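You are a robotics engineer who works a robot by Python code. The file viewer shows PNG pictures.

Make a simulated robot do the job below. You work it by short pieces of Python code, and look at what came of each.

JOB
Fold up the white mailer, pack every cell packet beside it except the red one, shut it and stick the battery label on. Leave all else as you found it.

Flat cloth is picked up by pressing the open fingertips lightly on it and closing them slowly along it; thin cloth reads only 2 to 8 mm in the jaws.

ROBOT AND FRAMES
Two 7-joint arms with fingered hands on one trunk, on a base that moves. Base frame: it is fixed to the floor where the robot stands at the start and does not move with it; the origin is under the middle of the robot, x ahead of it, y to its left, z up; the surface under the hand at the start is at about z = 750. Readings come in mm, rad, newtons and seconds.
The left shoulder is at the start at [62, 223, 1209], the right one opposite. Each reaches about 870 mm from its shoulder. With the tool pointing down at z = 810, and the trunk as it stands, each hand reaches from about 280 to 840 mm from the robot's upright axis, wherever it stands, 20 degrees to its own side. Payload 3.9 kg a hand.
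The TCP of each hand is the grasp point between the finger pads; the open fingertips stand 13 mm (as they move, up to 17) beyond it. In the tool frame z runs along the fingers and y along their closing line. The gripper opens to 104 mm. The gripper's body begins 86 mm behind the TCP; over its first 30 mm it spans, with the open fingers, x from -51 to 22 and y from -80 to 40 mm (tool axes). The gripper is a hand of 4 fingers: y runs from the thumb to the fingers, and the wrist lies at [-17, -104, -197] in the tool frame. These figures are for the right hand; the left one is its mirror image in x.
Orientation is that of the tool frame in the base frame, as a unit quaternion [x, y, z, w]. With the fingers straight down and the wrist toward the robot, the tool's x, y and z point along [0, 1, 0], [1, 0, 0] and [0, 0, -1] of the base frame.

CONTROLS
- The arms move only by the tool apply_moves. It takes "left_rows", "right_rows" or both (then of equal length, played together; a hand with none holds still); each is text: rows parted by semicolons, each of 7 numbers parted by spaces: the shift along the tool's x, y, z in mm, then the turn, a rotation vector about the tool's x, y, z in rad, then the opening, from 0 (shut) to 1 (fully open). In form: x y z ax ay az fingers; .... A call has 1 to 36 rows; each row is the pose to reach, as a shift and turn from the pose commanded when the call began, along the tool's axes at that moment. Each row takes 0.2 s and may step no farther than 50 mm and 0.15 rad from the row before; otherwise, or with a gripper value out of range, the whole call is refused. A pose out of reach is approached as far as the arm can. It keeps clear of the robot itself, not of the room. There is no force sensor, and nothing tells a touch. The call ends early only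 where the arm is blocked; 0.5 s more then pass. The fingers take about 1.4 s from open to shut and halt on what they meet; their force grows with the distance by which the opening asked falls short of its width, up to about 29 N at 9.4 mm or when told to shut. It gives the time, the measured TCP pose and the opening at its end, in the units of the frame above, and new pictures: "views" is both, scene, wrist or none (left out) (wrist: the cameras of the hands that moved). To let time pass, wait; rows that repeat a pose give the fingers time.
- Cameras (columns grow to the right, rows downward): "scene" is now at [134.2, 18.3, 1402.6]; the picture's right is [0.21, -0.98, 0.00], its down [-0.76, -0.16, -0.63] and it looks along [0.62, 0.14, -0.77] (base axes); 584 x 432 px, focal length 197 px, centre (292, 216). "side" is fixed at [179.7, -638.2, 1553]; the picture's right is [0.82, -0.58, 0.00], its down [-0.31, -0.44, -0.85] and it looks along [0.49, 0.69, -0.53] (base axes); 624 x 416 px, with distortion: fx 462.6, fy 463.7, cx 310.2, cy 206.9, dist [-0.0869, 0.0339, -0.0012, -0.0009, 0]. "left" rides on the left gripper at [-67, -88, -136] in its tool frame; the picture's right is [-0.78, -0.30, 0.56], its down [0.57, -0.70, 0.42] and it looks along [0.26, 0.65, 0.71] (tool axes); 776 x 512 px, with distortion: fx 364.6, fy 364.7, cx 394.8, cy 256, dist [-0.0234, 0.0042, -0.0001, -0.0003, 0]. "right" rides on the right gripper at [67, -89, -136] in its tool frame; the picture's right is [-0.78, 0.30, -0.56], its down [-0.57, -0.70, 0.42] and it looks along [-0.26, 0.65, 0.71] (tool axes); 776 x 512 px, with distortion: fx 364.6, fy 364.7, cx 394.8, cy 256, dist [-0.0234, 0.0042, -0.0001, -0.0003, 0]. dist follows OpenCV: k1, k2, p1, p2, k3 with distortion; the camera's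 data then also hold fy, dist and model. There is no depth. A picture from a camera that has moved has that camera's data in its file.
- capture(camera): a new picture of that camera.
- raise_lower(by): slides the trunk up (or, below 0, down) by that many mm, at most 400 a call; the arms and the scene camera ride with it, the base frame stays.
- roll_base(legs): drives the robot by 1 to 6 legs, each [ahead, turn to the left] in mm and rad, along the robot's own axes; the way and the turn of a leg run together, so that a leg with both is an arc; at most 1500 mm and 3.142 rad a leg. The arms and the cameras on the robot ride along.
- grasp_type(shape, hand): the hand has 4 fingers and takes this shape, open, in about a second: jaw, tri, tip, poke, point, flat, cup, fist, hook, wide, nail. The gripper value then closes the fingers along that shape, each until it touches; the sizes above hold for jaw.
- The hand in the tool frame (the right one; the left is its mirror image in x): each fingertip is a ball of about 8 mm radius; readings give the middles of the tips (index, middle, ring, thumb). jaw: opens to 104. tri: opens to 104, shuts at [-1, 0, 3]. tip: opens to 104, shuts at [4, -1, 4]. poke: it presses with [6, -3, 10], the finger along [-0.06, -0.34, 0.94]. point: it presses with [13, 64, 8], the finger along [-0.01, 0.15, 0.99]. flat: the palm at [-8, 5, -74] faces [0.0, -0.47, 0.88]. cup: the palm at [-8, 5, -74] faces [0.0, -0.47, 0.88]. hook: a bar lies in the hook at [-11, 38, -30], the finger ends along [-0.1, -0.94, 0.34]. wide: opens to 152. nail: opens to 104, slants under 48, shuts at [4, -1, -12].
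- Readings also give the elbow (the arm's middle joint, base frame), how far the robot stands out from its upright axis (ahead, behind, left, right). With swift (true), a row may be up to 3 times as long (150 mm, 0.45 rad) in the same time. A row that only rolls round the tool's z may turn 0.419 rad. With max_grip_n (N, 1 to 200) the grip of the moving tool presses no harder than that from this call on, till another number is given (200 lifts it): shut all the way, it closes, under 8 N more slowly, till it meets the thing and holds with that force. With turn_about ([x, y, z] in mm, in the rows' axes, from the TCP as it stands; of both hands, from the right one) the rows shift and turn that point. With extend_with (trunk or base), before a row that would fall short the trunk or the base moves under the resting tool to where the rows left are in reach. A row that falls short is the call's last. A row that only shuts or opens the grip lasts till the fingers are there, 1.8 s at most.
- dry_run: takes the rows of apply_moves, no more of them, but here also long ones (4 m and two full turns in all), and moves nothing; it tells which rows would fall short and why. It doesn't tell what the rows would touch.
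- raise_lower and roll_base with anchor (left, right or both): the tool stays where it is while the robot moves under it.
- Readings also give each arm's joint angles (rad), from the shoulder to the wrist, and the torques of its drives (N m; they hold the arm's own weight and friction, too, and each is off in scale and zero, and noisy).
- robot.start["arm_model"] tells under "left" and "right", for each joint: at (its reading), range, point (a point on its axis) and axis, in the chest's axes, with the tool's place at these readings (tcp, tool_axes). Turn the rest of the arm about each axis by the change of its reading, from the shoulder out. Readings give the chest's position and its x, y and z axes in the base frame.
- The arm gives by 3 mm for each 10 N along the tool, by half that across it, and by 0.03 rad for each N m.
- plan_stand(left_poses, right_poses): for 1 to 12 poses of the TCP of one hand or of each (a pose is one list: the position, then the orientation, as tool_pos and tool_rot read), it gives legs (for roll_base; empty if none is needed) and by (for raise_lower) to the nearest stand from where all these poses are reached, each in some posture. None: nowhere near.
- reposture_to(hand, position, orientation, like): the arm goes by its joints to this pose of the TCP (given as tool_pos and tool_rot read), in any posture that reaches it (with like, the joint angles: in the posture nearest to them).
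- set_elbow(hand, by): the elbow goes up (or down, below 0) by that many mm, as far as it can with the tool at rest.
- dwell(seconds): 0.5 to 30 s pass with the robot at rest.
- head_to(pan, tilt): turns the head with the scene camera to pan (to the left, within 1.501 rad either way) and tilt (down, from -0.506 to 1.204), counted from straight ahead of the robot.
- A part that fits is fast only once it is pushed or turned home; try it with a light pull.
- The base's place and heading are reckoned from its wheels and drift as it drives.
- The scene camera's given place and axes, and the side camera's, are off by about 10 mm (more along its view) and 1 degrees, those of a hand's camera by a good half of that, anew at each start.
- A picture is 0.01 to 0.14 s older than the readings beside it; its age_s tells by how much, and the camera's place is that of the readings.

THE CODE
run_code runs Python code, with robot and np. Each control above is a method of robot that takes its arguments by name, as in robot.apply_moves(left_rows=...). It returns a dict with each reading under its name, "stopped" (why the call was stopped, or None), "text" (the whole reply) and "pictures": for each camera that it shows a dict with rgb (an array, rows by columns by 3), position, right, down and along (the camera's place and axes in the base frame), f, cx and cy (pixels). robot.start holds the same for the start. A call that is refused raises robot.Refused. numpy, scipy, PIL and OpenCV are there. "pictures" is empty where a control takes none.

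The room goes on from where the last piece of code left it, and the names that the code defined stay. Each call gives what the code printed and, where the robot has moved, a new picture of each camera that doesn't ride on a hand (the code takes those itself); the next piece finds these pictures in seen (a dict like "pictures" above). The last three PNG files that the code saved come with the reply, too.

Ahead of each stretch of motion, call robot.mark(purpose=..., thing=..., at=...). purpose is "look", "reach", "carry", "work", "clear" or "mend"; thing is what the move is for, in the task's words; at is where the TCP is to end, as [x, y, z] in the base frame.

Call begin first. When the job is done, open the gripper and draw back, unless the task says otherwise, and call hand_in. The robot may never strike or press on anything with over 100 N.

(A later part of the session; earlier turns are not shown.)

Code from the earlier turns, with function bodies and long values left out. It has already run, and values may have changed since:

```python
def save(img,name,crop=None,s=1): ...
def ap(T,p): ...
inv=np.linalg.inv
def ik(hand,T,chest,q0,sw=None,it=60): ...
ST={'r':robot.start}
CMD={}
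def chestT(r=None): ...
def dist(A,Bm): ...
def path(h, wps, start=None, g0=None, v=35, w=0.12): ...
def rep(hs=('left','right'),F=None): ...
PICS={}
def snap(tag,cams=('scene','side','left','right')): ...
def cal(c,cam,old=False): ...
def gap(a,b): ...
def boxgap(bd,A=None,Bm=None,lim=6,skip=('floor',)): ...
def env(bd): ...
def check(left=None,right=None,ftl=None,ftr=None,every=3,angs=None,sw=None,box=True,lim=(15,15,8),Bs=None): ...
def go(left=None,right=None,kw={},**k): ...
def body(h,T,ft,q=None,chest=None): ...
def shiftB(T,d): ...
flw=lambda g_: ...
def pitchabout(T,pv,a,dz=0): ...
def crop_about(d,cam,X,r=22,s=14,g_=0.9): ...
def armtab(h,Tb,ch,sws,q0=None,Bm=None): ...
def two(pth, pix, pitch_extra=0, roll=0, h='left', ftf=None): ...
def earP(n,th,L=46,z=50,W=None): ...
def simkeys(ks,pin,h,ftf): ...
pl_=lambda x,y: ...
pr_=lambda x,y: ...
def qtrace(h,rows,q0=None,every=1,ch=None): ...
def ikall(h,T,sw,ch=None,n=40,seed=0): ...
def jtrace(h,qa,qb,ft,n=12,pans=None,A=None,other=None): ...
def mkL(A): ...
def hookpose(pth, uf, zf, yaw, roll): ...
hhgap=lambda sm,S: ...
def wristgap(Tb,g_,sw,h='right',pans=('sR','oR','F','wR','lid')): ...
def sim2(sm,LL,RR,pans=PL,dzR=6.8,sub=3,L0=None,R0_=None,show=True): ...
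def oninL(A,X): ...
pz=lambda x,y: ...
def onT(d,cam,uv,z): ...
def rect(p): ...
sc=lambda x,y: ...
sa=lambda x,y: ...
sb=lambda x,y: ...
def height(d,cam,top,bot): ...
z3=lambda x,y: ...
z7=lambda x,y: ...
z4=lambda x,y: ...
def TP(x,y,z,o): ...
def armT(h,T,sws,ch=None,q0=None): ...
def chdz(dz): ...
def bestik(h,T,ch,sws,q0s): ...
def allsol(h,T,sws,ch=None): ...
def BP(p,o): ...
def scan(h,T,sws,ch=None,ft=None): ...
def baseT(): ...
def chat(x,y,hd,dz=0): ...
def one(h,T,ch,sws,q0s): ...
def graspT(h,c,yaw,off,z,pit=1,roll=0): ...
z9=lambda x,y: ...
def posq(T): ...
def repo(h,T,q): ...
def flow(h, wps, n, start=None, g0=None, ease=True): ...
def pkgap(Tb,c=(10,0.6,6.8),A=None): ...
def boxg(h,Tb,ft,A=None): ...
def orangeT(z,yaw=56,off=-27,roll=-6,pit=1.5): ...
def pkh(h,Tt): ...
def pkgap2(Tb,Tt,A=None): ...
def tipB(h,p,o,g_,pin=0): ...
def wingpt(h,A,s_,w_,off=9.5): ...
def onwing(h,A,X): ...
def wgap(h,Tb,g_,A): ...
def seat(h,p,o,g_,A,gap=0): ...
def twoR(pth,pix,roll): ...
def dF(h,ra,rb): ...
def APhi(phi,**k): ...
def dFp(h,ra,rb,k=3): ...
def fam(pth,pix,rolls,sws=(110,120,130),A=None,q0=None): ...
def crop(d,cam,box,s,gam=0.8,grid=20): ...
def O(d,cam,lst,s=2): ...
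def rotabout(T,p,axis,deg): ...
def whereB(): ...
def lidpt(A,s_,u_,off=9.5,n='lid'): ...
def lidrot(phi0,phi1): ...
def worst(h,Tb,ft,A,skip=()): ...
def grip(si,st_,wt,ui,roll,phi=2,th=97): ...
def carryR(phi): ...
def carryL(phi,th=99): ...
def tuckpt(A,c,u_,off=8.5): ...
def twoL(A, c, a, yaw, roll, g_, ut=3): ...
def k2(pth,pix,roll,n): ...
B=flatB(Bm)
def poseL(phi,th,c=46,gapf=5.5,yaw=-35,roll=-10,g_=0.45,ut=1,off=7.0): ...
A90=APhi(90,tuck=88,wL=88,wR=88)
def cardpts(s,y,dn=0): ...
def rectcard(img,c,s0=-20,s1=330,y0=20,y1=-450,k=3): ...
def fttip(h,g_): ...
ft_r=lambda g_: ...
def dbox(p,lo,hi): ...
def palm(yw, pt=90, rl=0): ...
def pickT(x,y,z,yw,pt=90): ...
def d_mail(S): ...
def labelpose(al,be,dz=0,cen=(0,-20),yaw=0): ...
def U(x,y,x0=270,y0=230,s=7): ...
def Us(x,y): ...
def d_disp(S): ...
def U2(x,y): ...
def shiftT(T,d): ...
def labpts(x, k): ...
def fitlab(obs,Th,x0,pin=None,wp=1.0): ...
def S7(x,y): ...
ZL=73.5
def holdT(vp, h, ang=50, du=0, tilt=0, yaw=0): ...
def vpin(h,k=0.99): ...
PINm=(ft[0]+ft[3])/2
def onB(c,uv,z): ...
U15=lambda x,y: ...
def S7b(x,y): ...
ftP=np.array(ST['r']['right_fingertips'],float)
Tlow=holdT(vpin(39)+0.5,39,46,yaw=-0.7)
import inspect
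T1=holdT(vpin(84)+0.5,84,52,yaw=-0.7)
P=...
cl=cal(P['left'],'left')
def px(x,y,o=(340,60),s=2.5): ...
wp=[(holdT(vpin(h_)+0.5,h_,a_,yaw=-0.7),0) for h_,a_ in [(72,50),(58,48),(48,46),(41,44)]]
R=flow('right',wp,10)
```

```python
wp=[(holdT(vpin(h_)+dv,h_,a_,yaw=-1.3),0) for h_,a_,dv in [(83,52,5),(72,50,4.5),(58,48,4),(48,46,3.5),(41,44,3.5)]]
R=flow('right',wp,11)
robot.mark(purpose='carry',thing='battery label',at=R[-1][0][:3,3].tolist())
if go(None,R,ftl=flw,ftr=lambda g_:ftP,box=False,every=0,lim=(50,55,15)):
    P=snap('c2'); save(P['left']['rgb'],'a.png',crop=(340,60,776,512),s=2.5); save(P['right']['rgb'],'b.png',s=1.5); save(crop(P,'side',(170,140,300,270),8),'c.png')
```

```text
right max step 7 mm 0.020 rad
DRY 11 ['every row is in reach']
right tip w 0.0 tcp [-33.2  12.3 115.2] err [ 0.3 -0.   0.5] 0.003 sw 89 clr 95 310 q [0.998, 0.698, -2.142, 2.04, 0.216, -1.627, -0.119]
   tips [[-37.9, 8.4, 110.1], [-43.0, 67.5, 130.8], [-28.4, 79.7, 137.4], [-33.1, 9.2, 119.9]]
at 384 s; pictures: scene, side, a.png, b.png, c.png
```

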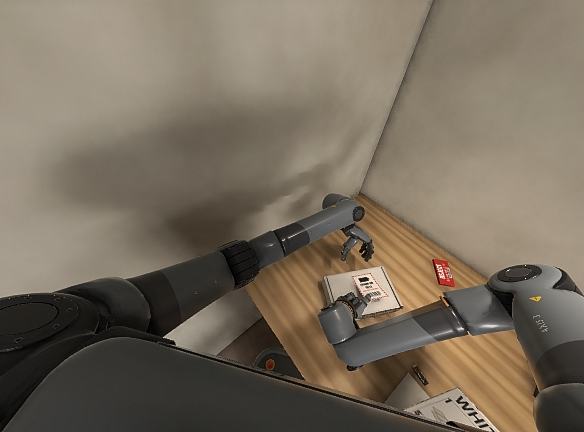

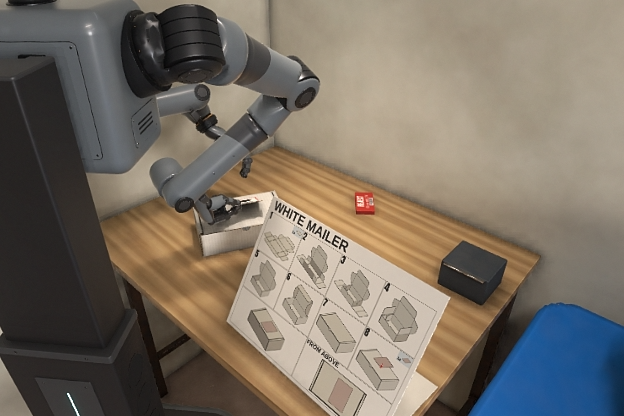

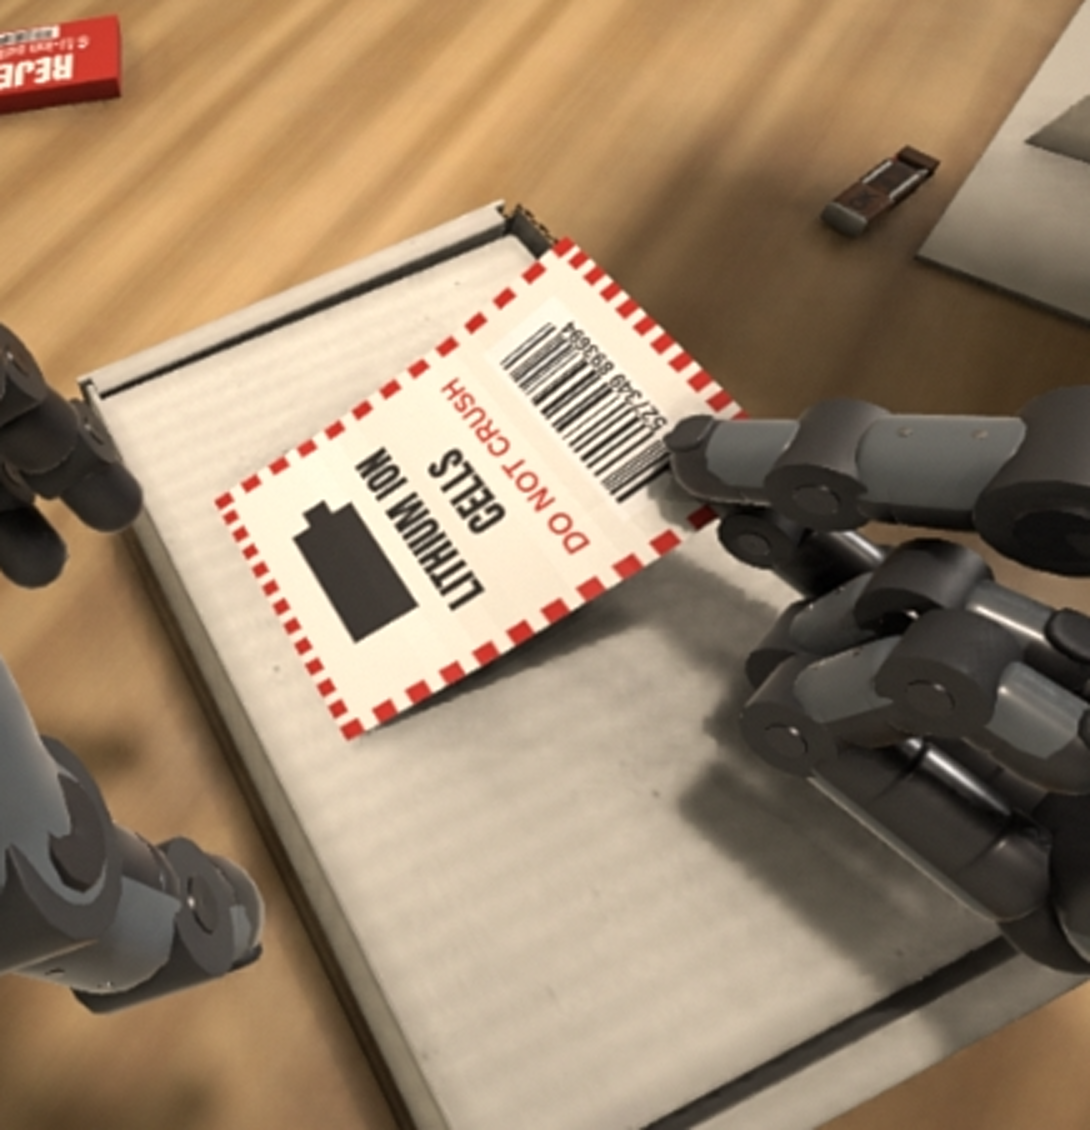

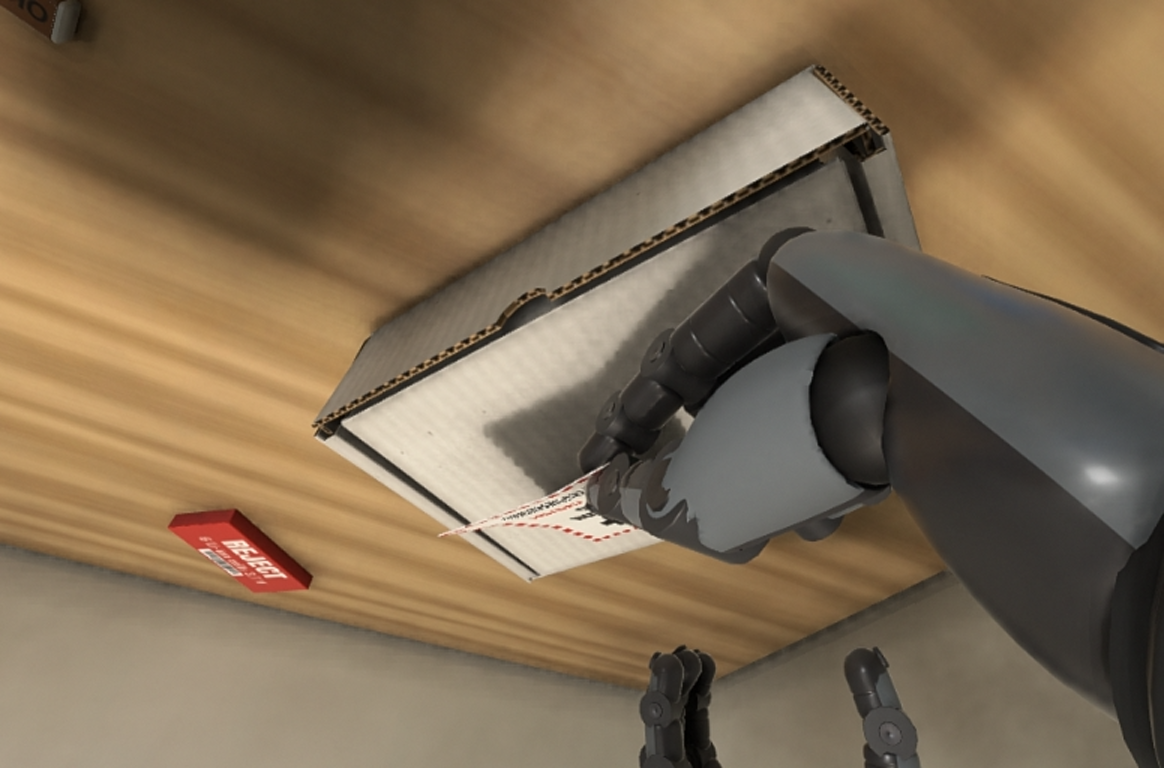

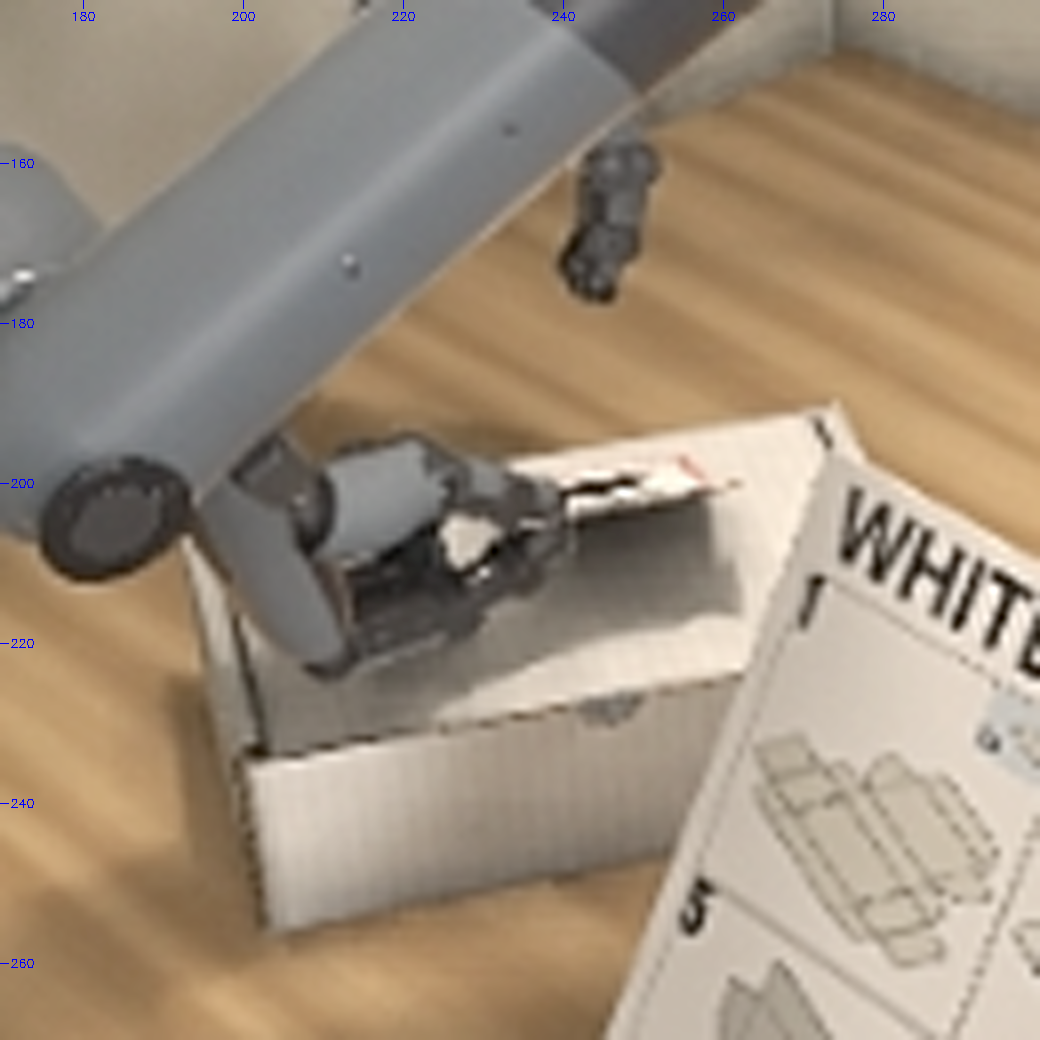

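```python
cl=cal(P['left'],'left')
print('far edge',onB(cl,[px(349,742),px(213,499)],74),'lid front right corner',onB(cl,[px(512,234)],73.5))
print('marks along edges',onB(cl,[px(325,438),px(455,680)],75))
ftr_=lambda g_:ftP
for o_ in [(-105,20,-26),(-120,10,-15),(-110,25,-20),(-110,30,-25),(-100,25,-26)]:
    for u_ in (-10,-18):
        T=tipB('left',(46,u_,78),o_,0.3,3); q,e=ik('left',T,chestT(),ST['r']['left_joint angles'])
        bl=body('left',T,flw(0.3),q,chestT()); br=body('right',CMD['right'],ftP,ST['r']['right_joint angles'],chestT())
        print(o_,u_,'e%.1f'%e,gap(bl,br),env(bl),np.round(q,2),ap(inv(B)@T,flw(0.3)).round(0).tolist(),boxgap(bl,A90))
```

```text
far edge [[ 58.2  18.5]
 [ 58.4 -57.9]] lid front right corner [[ -68.9 -102. ]]
marks along edges [[ 21.4 -60.5]
 [ 28.1  16.4]]
(-105, 20, -26) -10 e0.0 (71, 't2', 'r1') (319, 123, 69.5) [ 0.7 -0.1 -0.6  0.8  1.4 -1.  -0.9] [[31.0, -67.0, 100.0], [49.0, -72.0, 91.0], [69.0, -76.0, 85.0], [46.0, -10.0, 78.0]] {'K': (5.8, 'rT'), 'lid': (-5.0, 'tT')}
(-105, 20, -26) -18 e0.0 (75, 'arm', 'arm') (319, 127, 69.5) [ 0.7 -0.2 -0.6  0.7  1.4 -0.9 -1. ] [[31.0, -75.0, 100.0], [49.0, -80.0, 91.0], [69.0, -84.0, 85.0], [46.0, -18.0, 78.0]] {'K': (5.8, 'rT'), 'lid': (-5.0, 'tT')}
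(-120, 10, -15) -10 e0.0 (70, 'iT', 'iT') (292, 140, 69.5) [ 0.8 -0.2 -0.7  0.6  1.3 -1.1 -1.1] [[10.0, -60.0, 89.0], [26.0, -70.0, 84.0], [45.0, -80.0, 83.0], [46.0, -10.0, 78.0]] {'lid': (-5.0, 'tT')}
(-120, 10, -15) -18 e0.0 (73, 't1', 'tT') (293, 154, 69.5) [ 0.9 -0.3 -0.7  0.4  1.4 -1.  -1.2] [[10.0, -68.0, 89.0], [26.0, -78.0, 84.0], [45.0, -88.0, 83.0], [46.0, -18.0, 78.0]] {'lid': (-5.0, 'tT')}
(-110, 25, -20) -10 e0.0 (67, 'cam', 'palm') (310, 122, 69.5) [ 0.6 -0.1 -0.6  0.9  1.4 -0.9 -1.1] [[26.0, -64.0, 105.0], [44.0, -71.0, 98.0], [65.0, -76.0, 94.0], [46.0, -10.0, 78.0]] {'lid': (-5.0, 'tT')}
(-110, 25, -20) -18 e0.0 (68, 'cam', 'palm') (311, 126, 69.5) [ 0.7 -0.1 -0.6  0.8  1.4 -0.9 -1.1] [[26.0, -72.0, 105.0], [44.0, -79.0, 98.0], [65.0, -84.0, 94.0], [46.0, -18.0, 78.0]] {'lid': (-5.0, 'tT')}
(-110, 30, -25) -10 e0.0 (70, 't1', 'r1') (315, 114, 69.5) [ 0.7 -0.1 -0.5  0.7  1.6 -1.  -1.2] [[31.0, -63.0, 109.0], [48.0, -70.0, 101.0], [69.0, -75.0, 95.0], [46.0, -10.0, 78.0]] {'lid': (-5.0, 'tT')}
(-110, 30, -25) -18 e0.0 (74, 'cam', 'palm') (317, 118, 69.5) [ 0.7 -0.2 -0.5  0.7  1.6 -1.  -1.2] [[31.0, -71.0, 109.0], [48.0, -78.0, 101.0], [69.0, -83.0, 95.0], [46.0, -18.0, 78.0]] {'lid': (-5.0, 'tT')}
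(-100, 25, -26) -10 e0.0 (60, 'cam', 'palm') (315, 124, 69.5) [ 0.5 -0.1 -0.6  1.   1.4 -0.9 -0.9] [[39.0, -67.0, 105.0], [57.0, -70.0, 96.0], [77.0, -72.0, 90.0], [46.0, -10.0, 78.0]] {'lid': (-5.0, 'tT')}
(-100, 25, -26) -18 e0.0 (61, 'cam', 'palm') (312, 127, 69.5) [ 0.6 -0.1 -0.6  0.9  1.4 -0.8 -0.9] [[39.0, -75.0, 105.0], [57.0, -78.0, 96.0], [77.0, -80.0, 90.0], [46.0, -18.0, 78.0]] {'lid': (-5.0, 'tT')}
at 384 s; pictures: none, as the robot has not moved
```

```python
oL=(-110,25,-22); gL=0.3
Ta=tipB('left',(52,-15,104),oL,gL,3); Tb=tipB('left',(47,-18,85),oL,gL,3); Tc=tipB('left',(47,-18,77),oL,gL,3)
L=flow('left',[(Ta,gL),(Tb,gL)],9)
L+=path('left',[(Tc,gL,3)],start=Tb,g0=gL)
for T,g_ in L: 
    bl=body('left',T,flw(g_)); print(ap(inv(B)@T,flw(g_))[[0,2,3]].round(0).tolist(),boxgap(bl,A90))
robot.mark(purpose='work',thing='battery label',at=Tc[:3,3].tolist())
if go(L,None,ftl=flw,ftr=ftr_,box=False,every=4,lim=(50,55,30)):
    P=snap('c3'); save(P['left']['rgb'],'a.png',s=1.5); save(P['right']['rgb'],'b.png',s=1.5); save(crop(P,'scene',(300,230,420,330),9),'c.png')
```

```text
left max step 14 mm 0.084 rad
[[83.0, -41.0, 134.0], [124.0, -43.0, 120.0], [99.0, 41.0, 140.0]] {}
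[[73.0, -49.0, 137.0], [114.0, -52.0, 123.0], [90.0, 30.0, 136.0]] {}
[[64.0, -55.0, 138.0], [104.0, -61.0, 125.0], [81.0, 20.0, 131.0]] {}
[[55.0, -60.0, 138.0], [95.0, -67.0, 125.0], [73.0, 10.0, 125.0]] {}
[[48.0, -64.0, 137.0], [87.0, -73.0, 124.0], [66.0, 1.0, 119.0]] {}
[[41.0, -67.0, 135.0], [79.0, -78.0, 122.0], [59.0, -7.0, 113.0]] {}
[[34.0, -69.0, 131.0], [72.0, -81.0, 119.0], [53.0, -14.0, 105.0]] {}
[[30.0, -71.0, 120.0], [68.0, -83.0, 108.0], [49.0, -17.0, 93.0]] {}
[[28.0, -72.0, 112.0], [66.0, -84.0, 100.0], [47.0, -18.0, 85.0]] {'lid': (2.0, 'tT')}
[[28.0, -72.0, 109.0], [66.0, -84.0, 97.0], [47.0, -18.0, 82.0]] {'lid': (-0.7, 'tT')}
[[28.0, -72.0, 106.0], [66.0, -84.0, 94.0], [47.0, -18.0, 80.0]] {'lid': (-3.3, 'tT')}
[[28.0, -72.0, 104.0], [66.0, -84.0, 92.0], [47.0, -18.0, 77.0]] {'lid': (-6.0, 'tT')}
 3 hh(81, tT, r1) | l e0 sw22 j6 -1.1 j7 -0.6 env(328, 103, 117.0) 
 7 hh(73, tT, tT) | l e0 sw17 j6 -1.0 j7 -1.0 env(311, 122, 85.0) 
11 hh(73, cam, palm) | l e0 sw16 j6 -1.0 j7 -1.1 env(315, 125, 68.5) 
DRY 12 ['every row is in reach']
left wide w 44.7 tcp [ 43.7 -46.3  96.3] err [ 0.7 -0.   4.6] 0.007 sw 44 clr 375 104 q [0.778, -0.07, -0.836, 0.73, 1.763, -0.869, -1.112]
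   tips [[27.1, -71.3, 108.2], [46.1, -79.1, 100.6], [65.6, -85.9, 96.4], [43.7, -19.7, 83.6]]
at 387 s; pictures: scene, side, a.png, b.png, c.png
```

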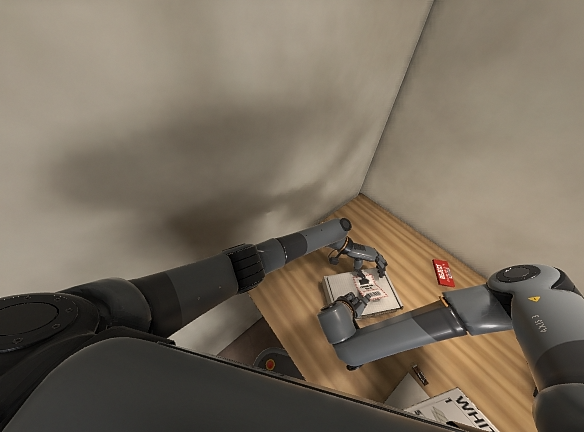

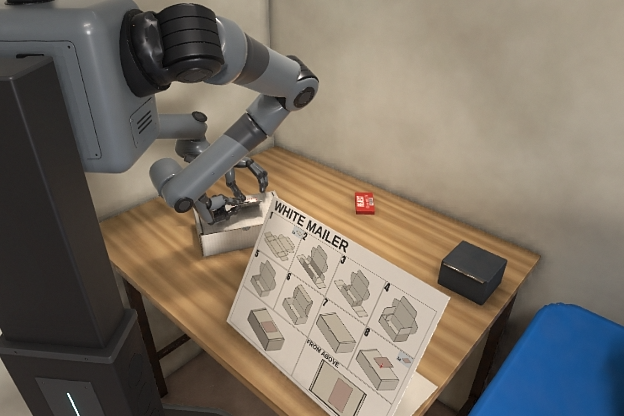

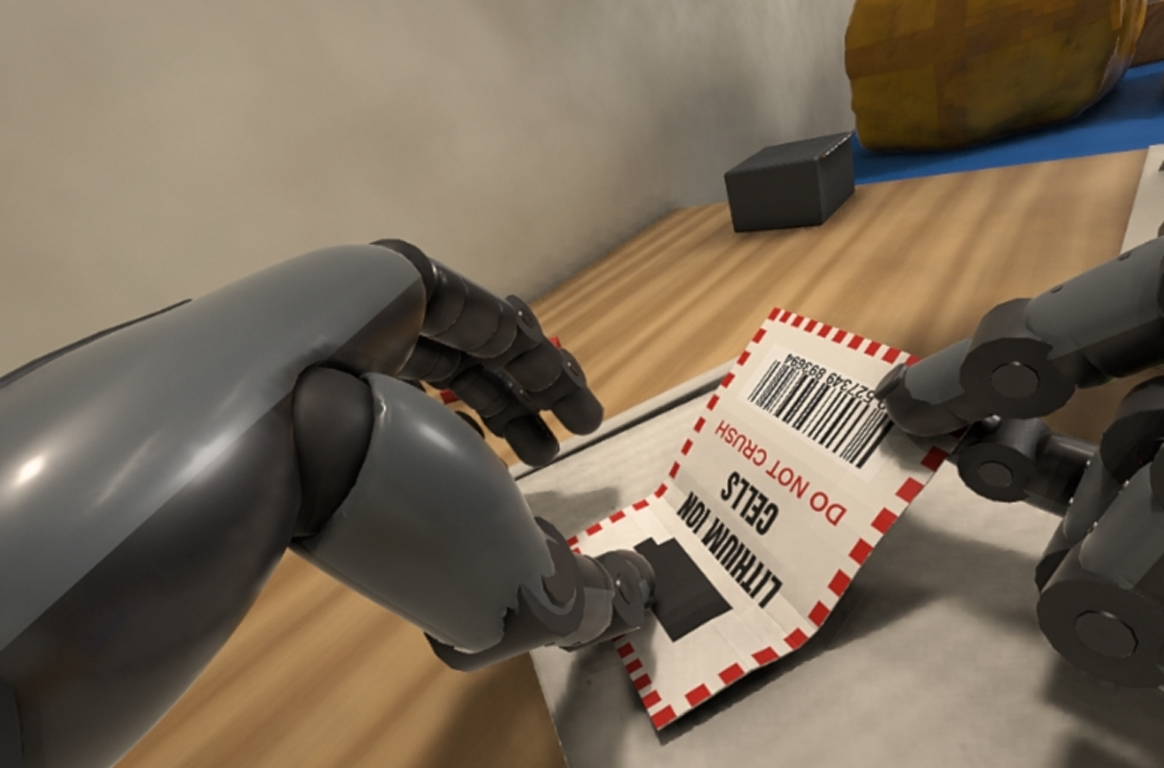

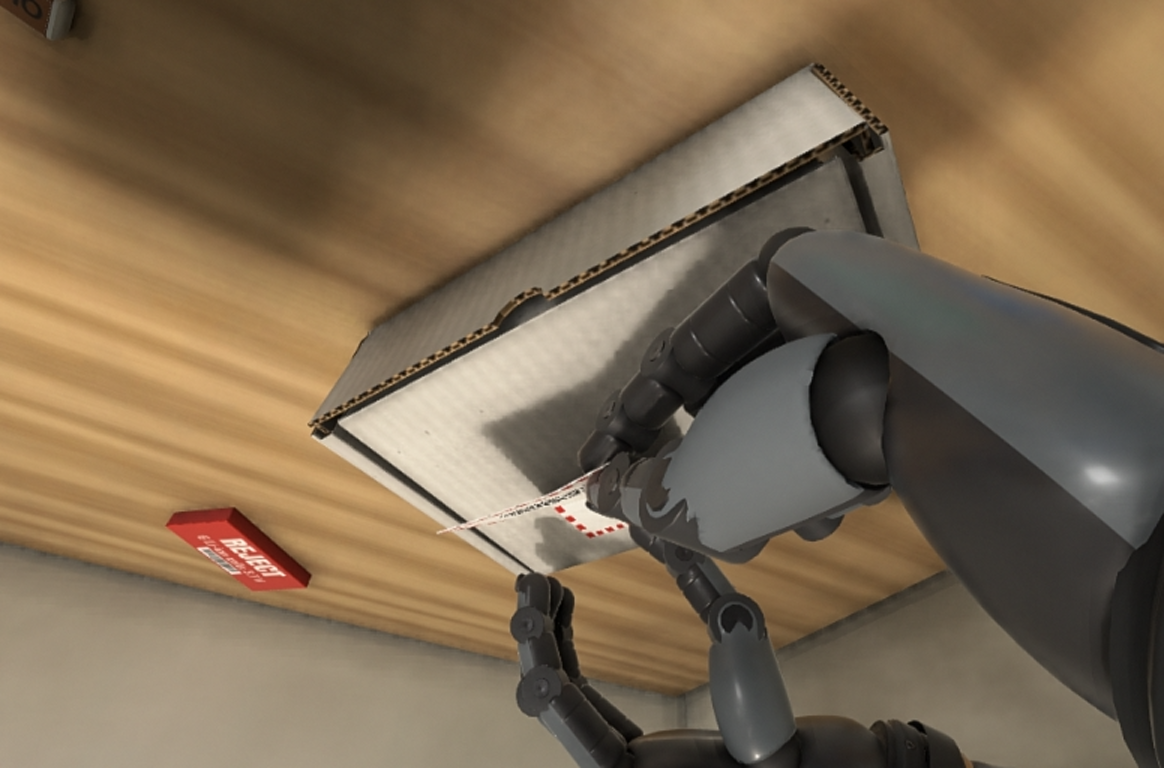

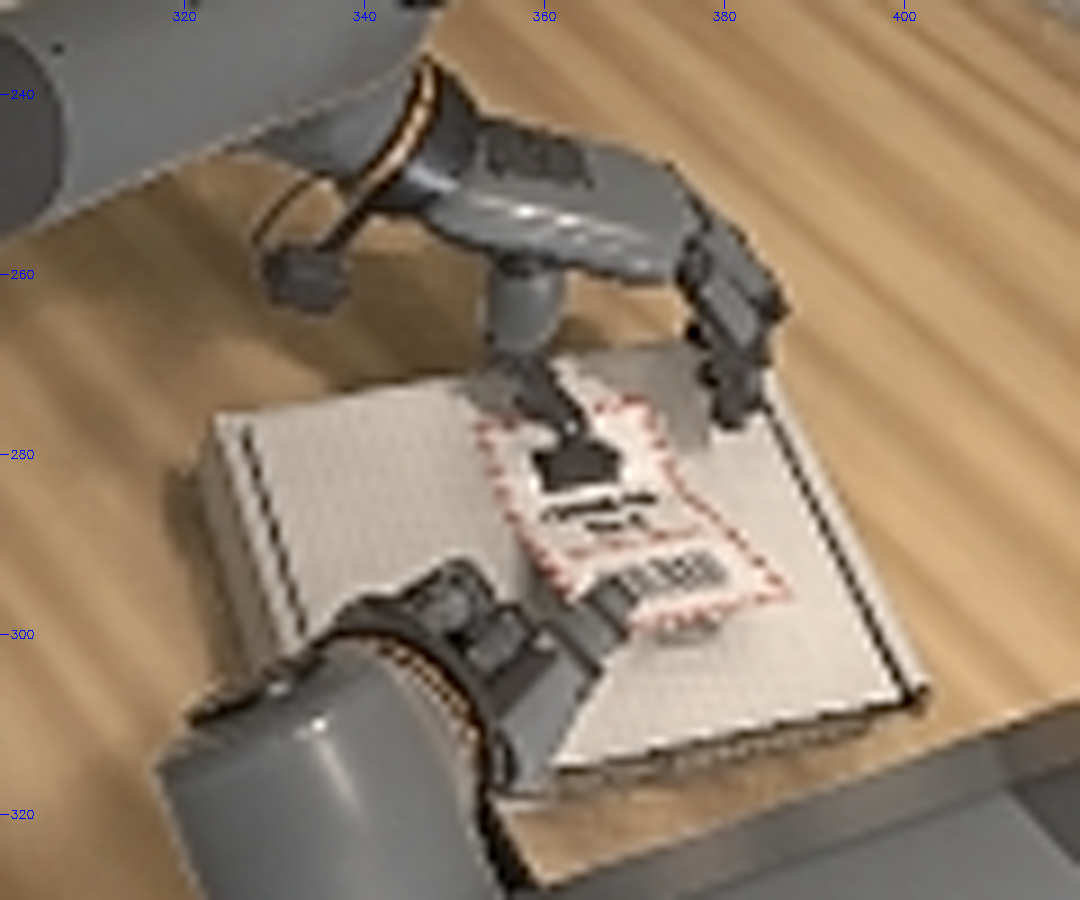

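```python
cl=cal(P['left'],'left'); cr=cal(P['right'],'right')
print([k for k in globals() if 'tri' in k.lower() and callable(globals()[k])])
save(crop(P,'left',(340,290,600,512),5,grid=20),'a.png'); save(crop(P,'right',(330,300,470,400),8,grid=10),'b.png'); save(crop(P,'side',(190,170,290,250),10,grid=10),'c.png')
for z in (74,77,80): print(z,onB(cl,[(660/1.5,730/1.5),(568/1.5,541/1.5),(806/1.5,641/1.5),(662/1.5,494/1.5)],z), onB(cr,[(590/1.5,537/1.5),(555/1.5,507/1.5)],z))
c2r=cal(PICS['c2']['right'],'right'); print('before',onB(c2r,[(597/1.5,541/1.5)],74))
```

```text
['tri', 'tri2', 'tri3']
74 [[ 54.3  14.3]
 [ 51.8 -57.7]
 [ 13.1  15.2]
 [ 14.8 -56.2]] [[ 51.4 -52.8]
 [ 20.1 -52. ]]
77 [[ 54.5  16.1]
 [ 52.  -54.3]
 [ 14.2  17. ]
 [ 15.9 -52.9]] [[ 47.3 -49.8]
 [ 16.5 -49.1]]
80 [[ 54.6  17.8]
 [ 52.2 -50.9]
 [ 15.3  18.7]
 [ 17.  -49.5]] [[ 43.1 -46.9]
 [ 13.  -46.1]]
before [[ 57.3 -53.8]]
at 387 s; pictures: a.png, b.png, c.png
```

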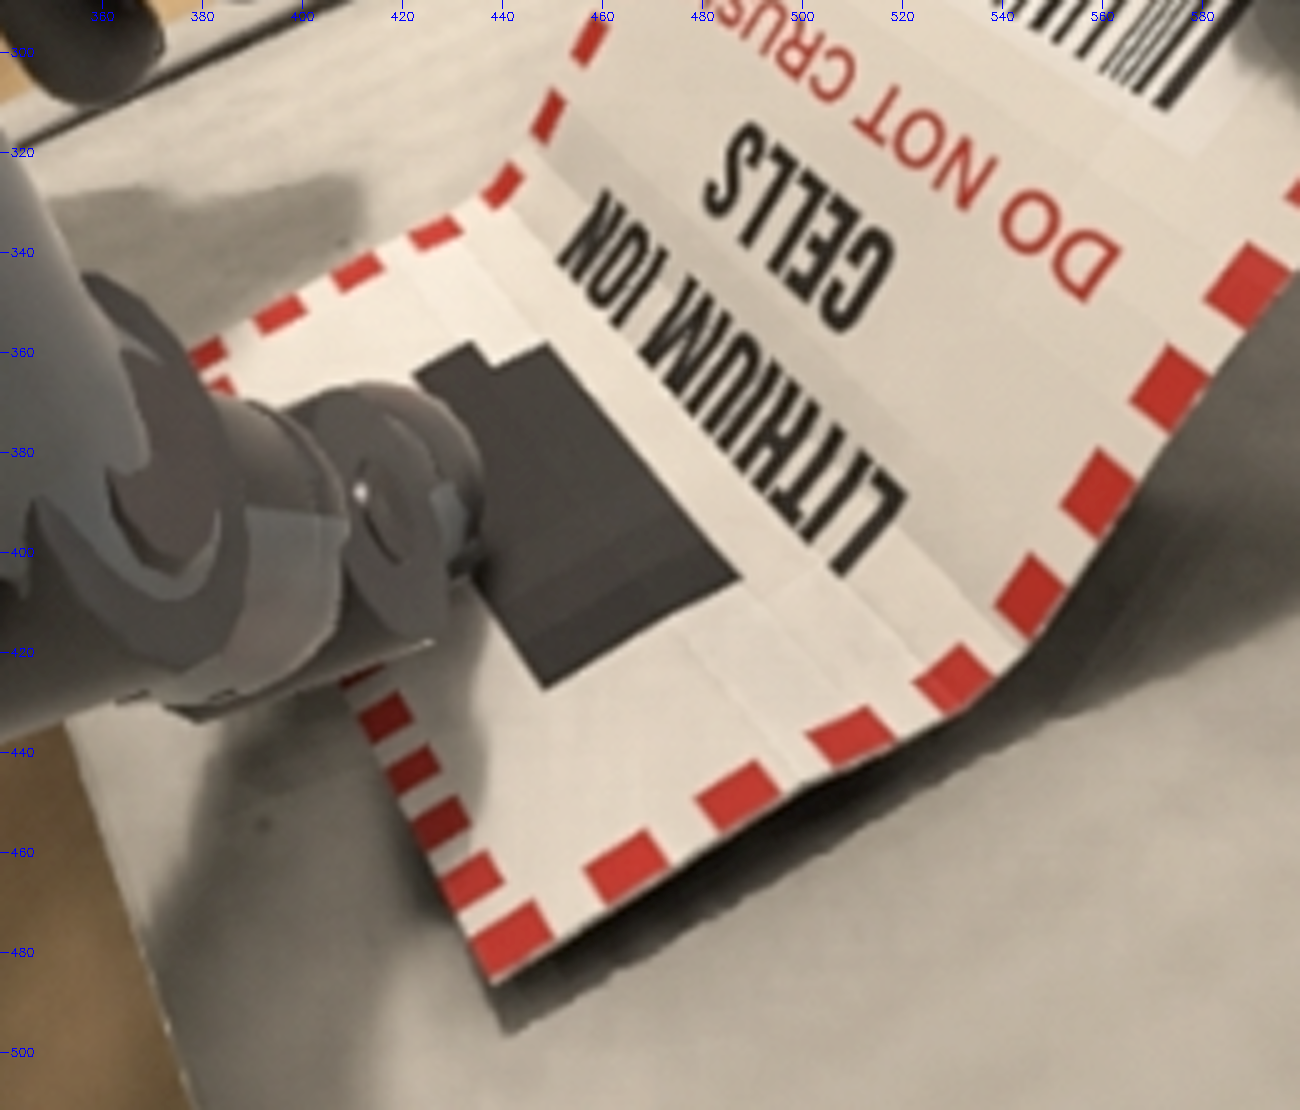

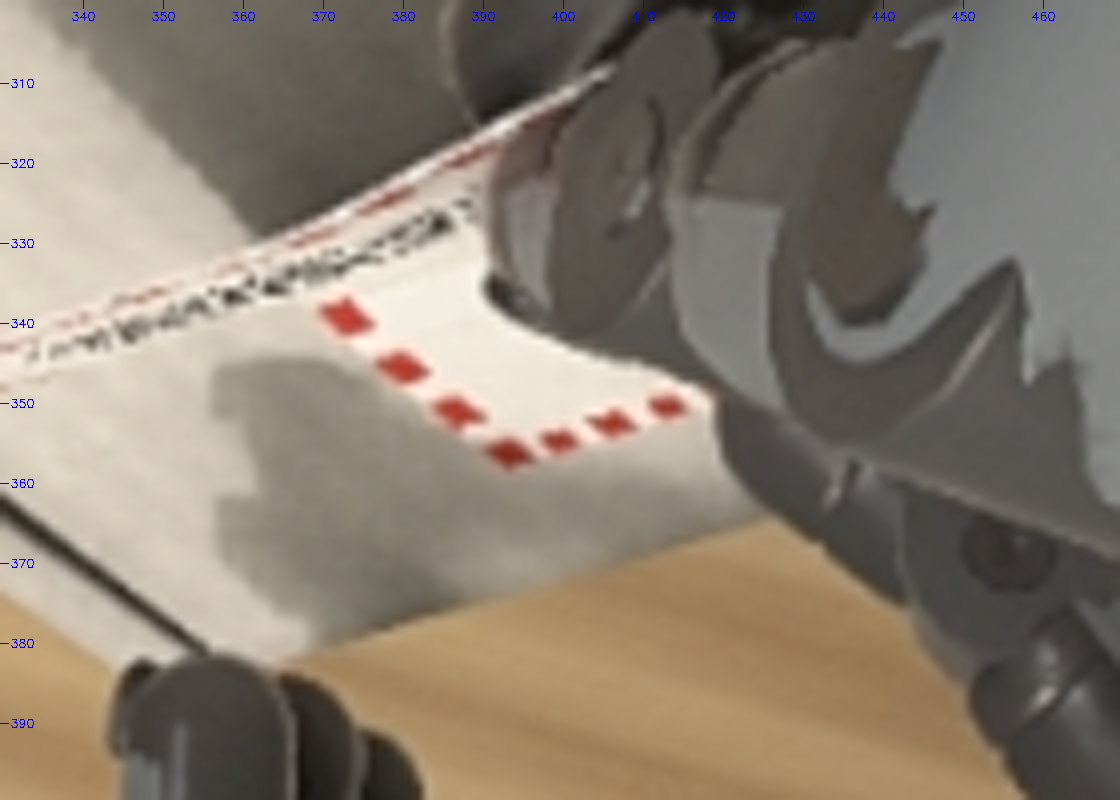

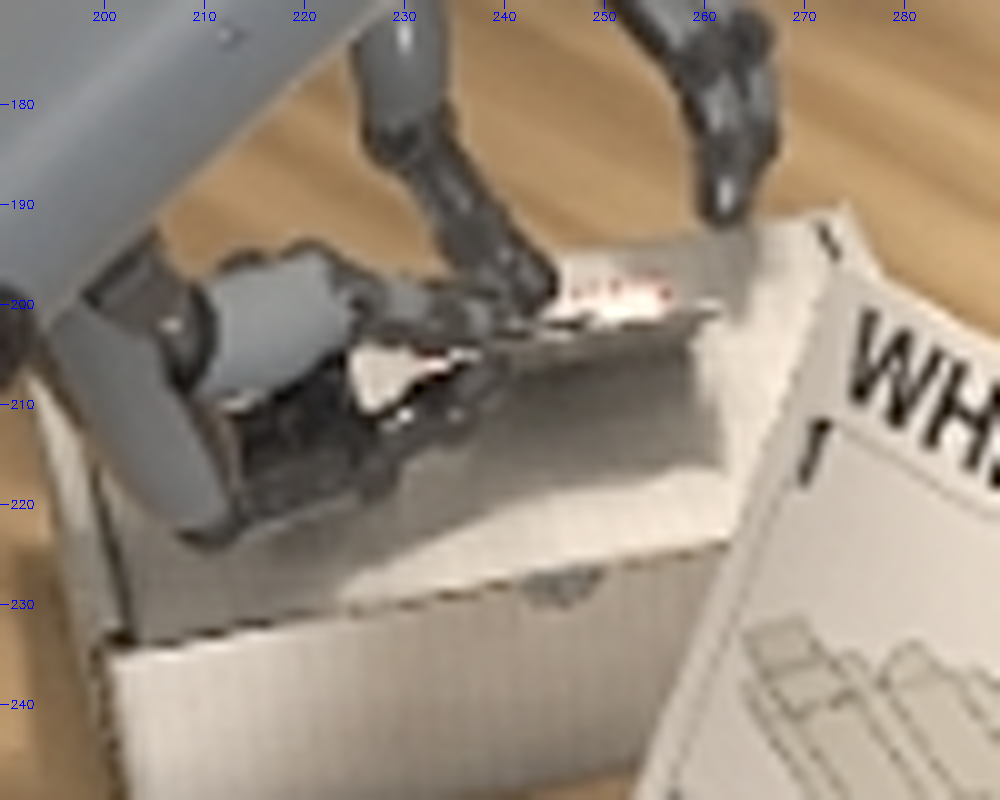

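```python
print('L hinge',onB(cl,[(354,437),(377,510)],73.5),'L shadow corner',onB(cl,[(441,496)],73.5))
print('R hinge',onB(cr,[(425,364.5),(369,380.5)],73.5),'R label far edge',onB(cr,[(393,359),(413,352.5)],74))
print('R lid front',onB(cr,[(342/1.5,423/1.5),(500/1.5,337/1.5),(600/1.5,285/1.5),(838/1.5,160/1.5)],73.5))
print('R wall front',onB(cr,[(312/1.5,424/1.5),(868/1.5,124/1.5)],75))
print('R lid right',onB(cr,[(342/1.5,423/1.5),(355,380.5)],73.5))
cs=cal(P['scene'],'scene'); f=lambda x,y:px(x,y,(300,230),9)
print('scene label far',onB(cs,[f(473,423),f(645,395)],74),'hinge',onB(cs,[f(250,412),f(450,378),f(560,357)],73.5),'front',onB(cs,[f(570,764),f(900,697)],73.5))
# card picture, rectified
print([k for k in PICS.keys()][:60])
save(crop(P,'side',(300,320,420,416),10,grid=10),'a.png'); save(crop(P,'side',(235,295,300,360),14,grid=10),'b.png')
```

```text
L hinge [[ 76.2 -23.3]
 [ 77.1   9.2]] L shadow corner [[55.5 16.9]]
R hinge [[ 72.9 -37. ]
 [ 71.8 -91.7]] R label far edge [[ 52.5 -53.8]
 [ 52.4 -35.4]]
R lid front [[-75.  -92.9]
 [-74.7  -5.9]
 [-73.8  35.8]
 [-72.7 111.8]]
R wall front [[ -82.2 -102.7]
 [ -78.6  120.8]]
R lid right [[ -75.   -92.9]
 [  65.9 -102.2]]
scene label far [[ 56.2  15.6]
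 [ 53.9 -60.2]] hinge [[ 78.4 105. ]
 [ 76.6  17.5]
 [ 76.6 -32.2]] front [[ -72.7   29.6]
 [ -75.1 -103.3]]
['s0', 's1', 's2', 's3', 's4', 's5', 's6', 's7', 's8', 's9', 's10', 's11', 's12', 's13', 's14', 's15', 's16', 's16_14', 's16_26', 's17', 's18', 's19', 's20', 's21', 's22', 's23', 's24', 's25', 's25b', 's26', 's27', 's28', 's29', 's30', 's31', 's32', 's33', 's34', 's35', 's36', 's37', 's38', 's39', 's40', 's41', 's42', 's43', 's44', 's45', 's46', 's47', 's48', 's49', 's50', 'c1', 'c2', 'c3', 'c4', 'c5', 'c6']
at 387 s; pictures: a.png, b.png
```

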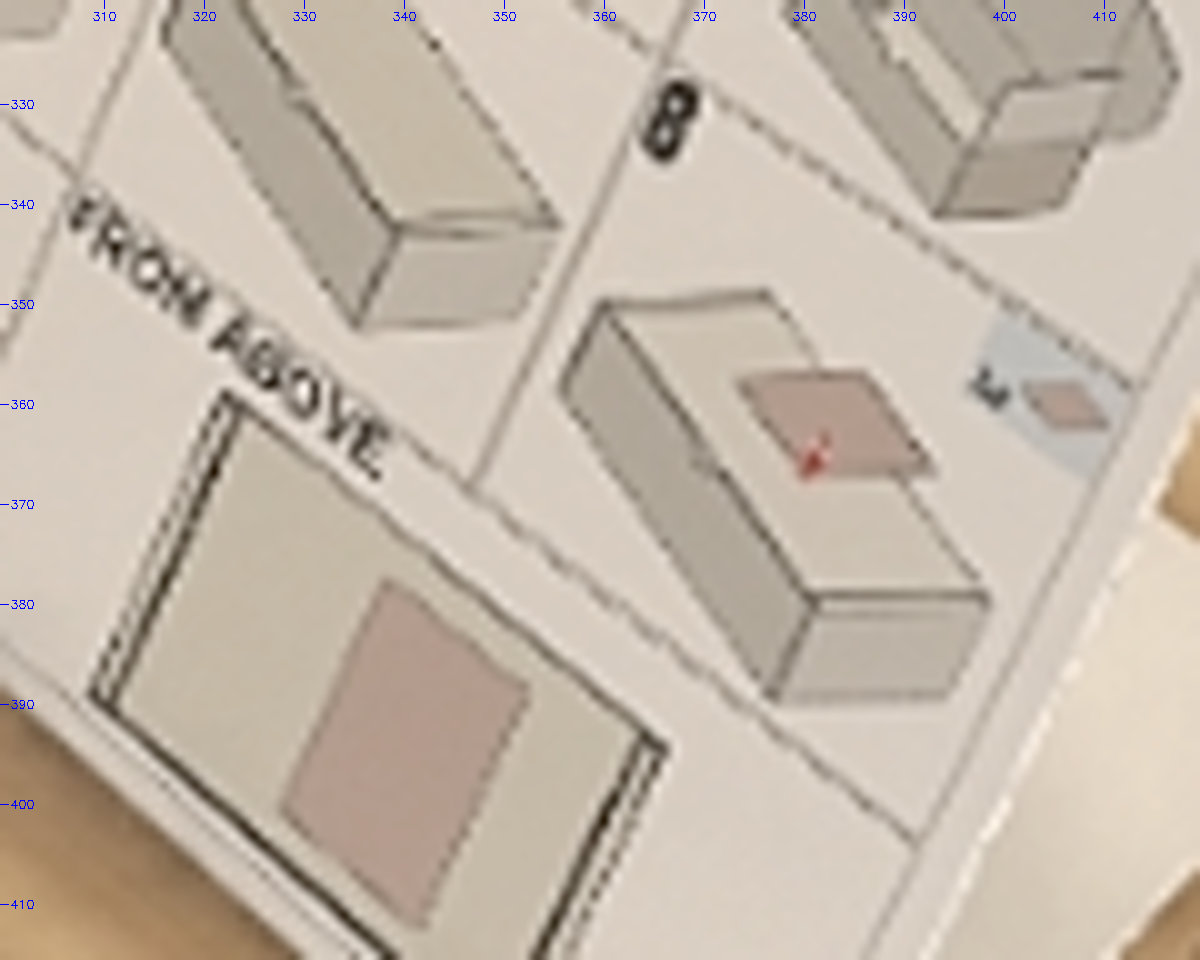

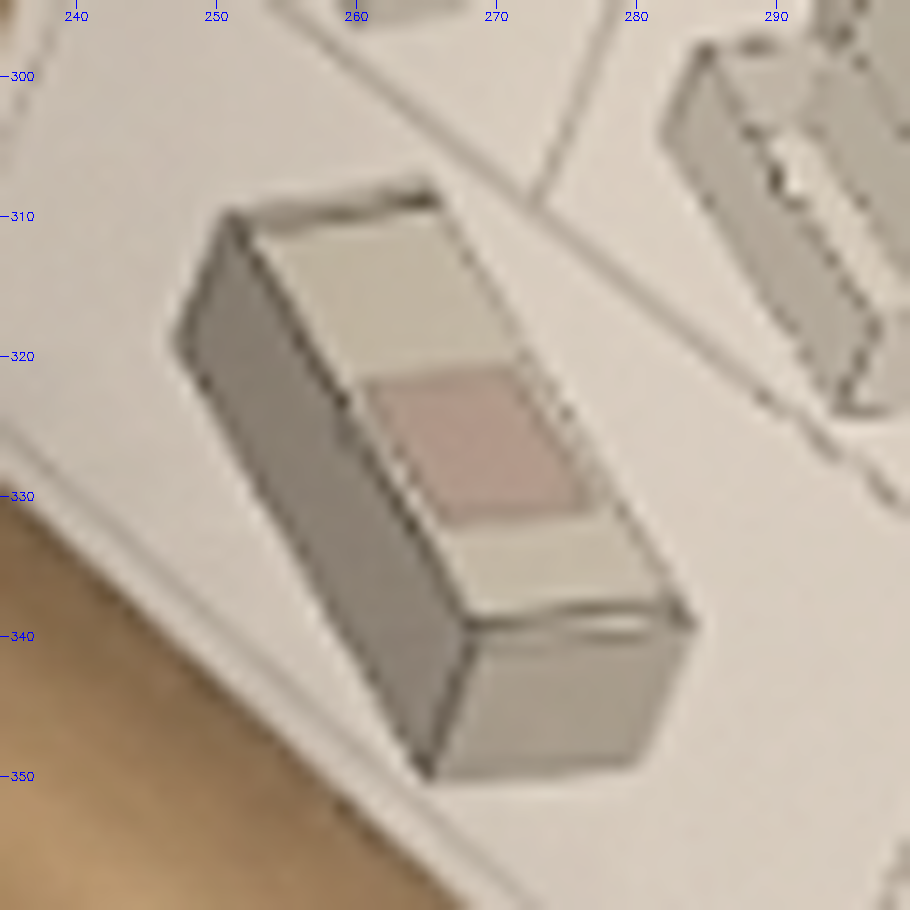

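```python
T0=CMD['right']
def frt(g_):
    f=np.array(fttip('right',g_)).copy() if len(inspect.signature(fttip).parameters)>1 else np.array(fttip(g_)).copy()
    f[1:3]=ftP[1:3]; return f
for g_ in (0,0.1,0.15,0.2,0.3):
    bd=body('right',T0,frt(g_)); X=ap(inv(B),bd[0][:,:3]); zz=X[:,2]-bd[0][:,3]
    print(g_,ap(inv(B)@T0,frt(g_))[[0,3]].round(1).tolist(),(zz.min()-ZL).round(1),bd[1][zz.argmin()])
R=path('right',[(shiftB(T0,(0,0,2)),0.15,3)])
R+=flow('right',[(shiftB(T0,(-2,25,4)),0.15),(shiftB(T0,(-4,48,14)),0.15)],6,start=R[-1][0],g0=0.15)
print(check(None,R,ftl=flw,ftr=frt,box=True,angs=[A90],every=2,lim=(50,55,30)))
```

```text
0 [[-37.9, 8.2, 105.9], [-34.3, 7.0, 122.6]] 7.0 i1
0.1 [[-37.8, 9.4, 100.9], [-34.9, 6.0, 127.5]] 2.3 i1
0.15 [[-37.8, 9.9, 98.4], [-35.1, 5.4, 130.0]] 0.3 i1
0.2 [[-37.8, 10.5, 95.9], [-35.4, 4.9, 132.5]] -1.7 i1
0.3 [[-37.7, 11.6, 90.9], [-35.9, 3.8, 137.4]] -5.2 i1
right max step 11 mm 0.000 rad
 1 hh(73, cam, palm) | r e0 sw89 j6 -1.6 j7 -0.1 env(95, 310, 75.8) {lid: (1.3, i1)}
 3 hh(77, cam, palm) | r e0 sw86 j6 -1.7 j7 -0.1 env(99, 304, 76.7) {lid: (2.2, i1)}
 5 hh(79, cam, r2) | r e0 sw82 j6 -1.7 j7 -0.1 env(106, 295, 81.7) {}
 7 hh(78, cam, r2) | r e0 sw80 j6 -1.7 j7 -0.1 env(110, 291, 87.8) {}
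True
at 387 s; pictures: none, as the robot has not moved
```

```python
R=path('right',[(shiftB(T0,(0.5,0,2.5)),0.11,1.3)])
R+=flow('right',[(shiftB(T0,(0,25,5)),0.11),(shiftB(T0,(-4,50,18)),0.11)],6,start=R[-1][0],g0=0.11)
robot.mark(purpose='clear',thing='battery label',at=R[-1][0][:3,3].tolist())
if go(None,R,ftl=flw,ftr=frt,box=False,every=0,lim=(50,55,30)):
    P=snap('lab4'); save(P['left']['rgb'],'a.png',s=1.5); save(P['right']['rgb'],'b.png',s=1.5); save(crop(P,'scene',(300,230,420,330),9),'c.png'); rep(['left'])
```

```text
right max step 12 mm 0.000 rad
DRY 8 ['every row is in reach']
right tip w 10.9 tcp [-36.2  62.4 131.8] err [ 1.4  0.  -0.9] 0.001 sw 79 clr 111 290 q [0.97, 0.592, -2.086, 2.061, 0.269, -1.758, -0.113]
   tips [[-41.3, 59.9, 119.8], [-45.5, 113.6, 148.5], [-30.4, 126.2, 155.0], [-36.5, 57.3, 142.1]]
left wide w 46.1 tcp [ 42.8 -47.   97.9] err [-0.2 -0.8  6.2] 0.007 sw 44 clr 373 105 q [0.78, -0.072, -0.836, 0.73, 1.763, -0.867, -1.114]
   tips [[26.1, -72.0, 109.9], [45.2, -79.8, 102.3], [64.6, -86.6, 98.2], [47.1, -20.3, 83.0]]
at 390 s; pictures: scene, side, a.png, b.png, c.png
```

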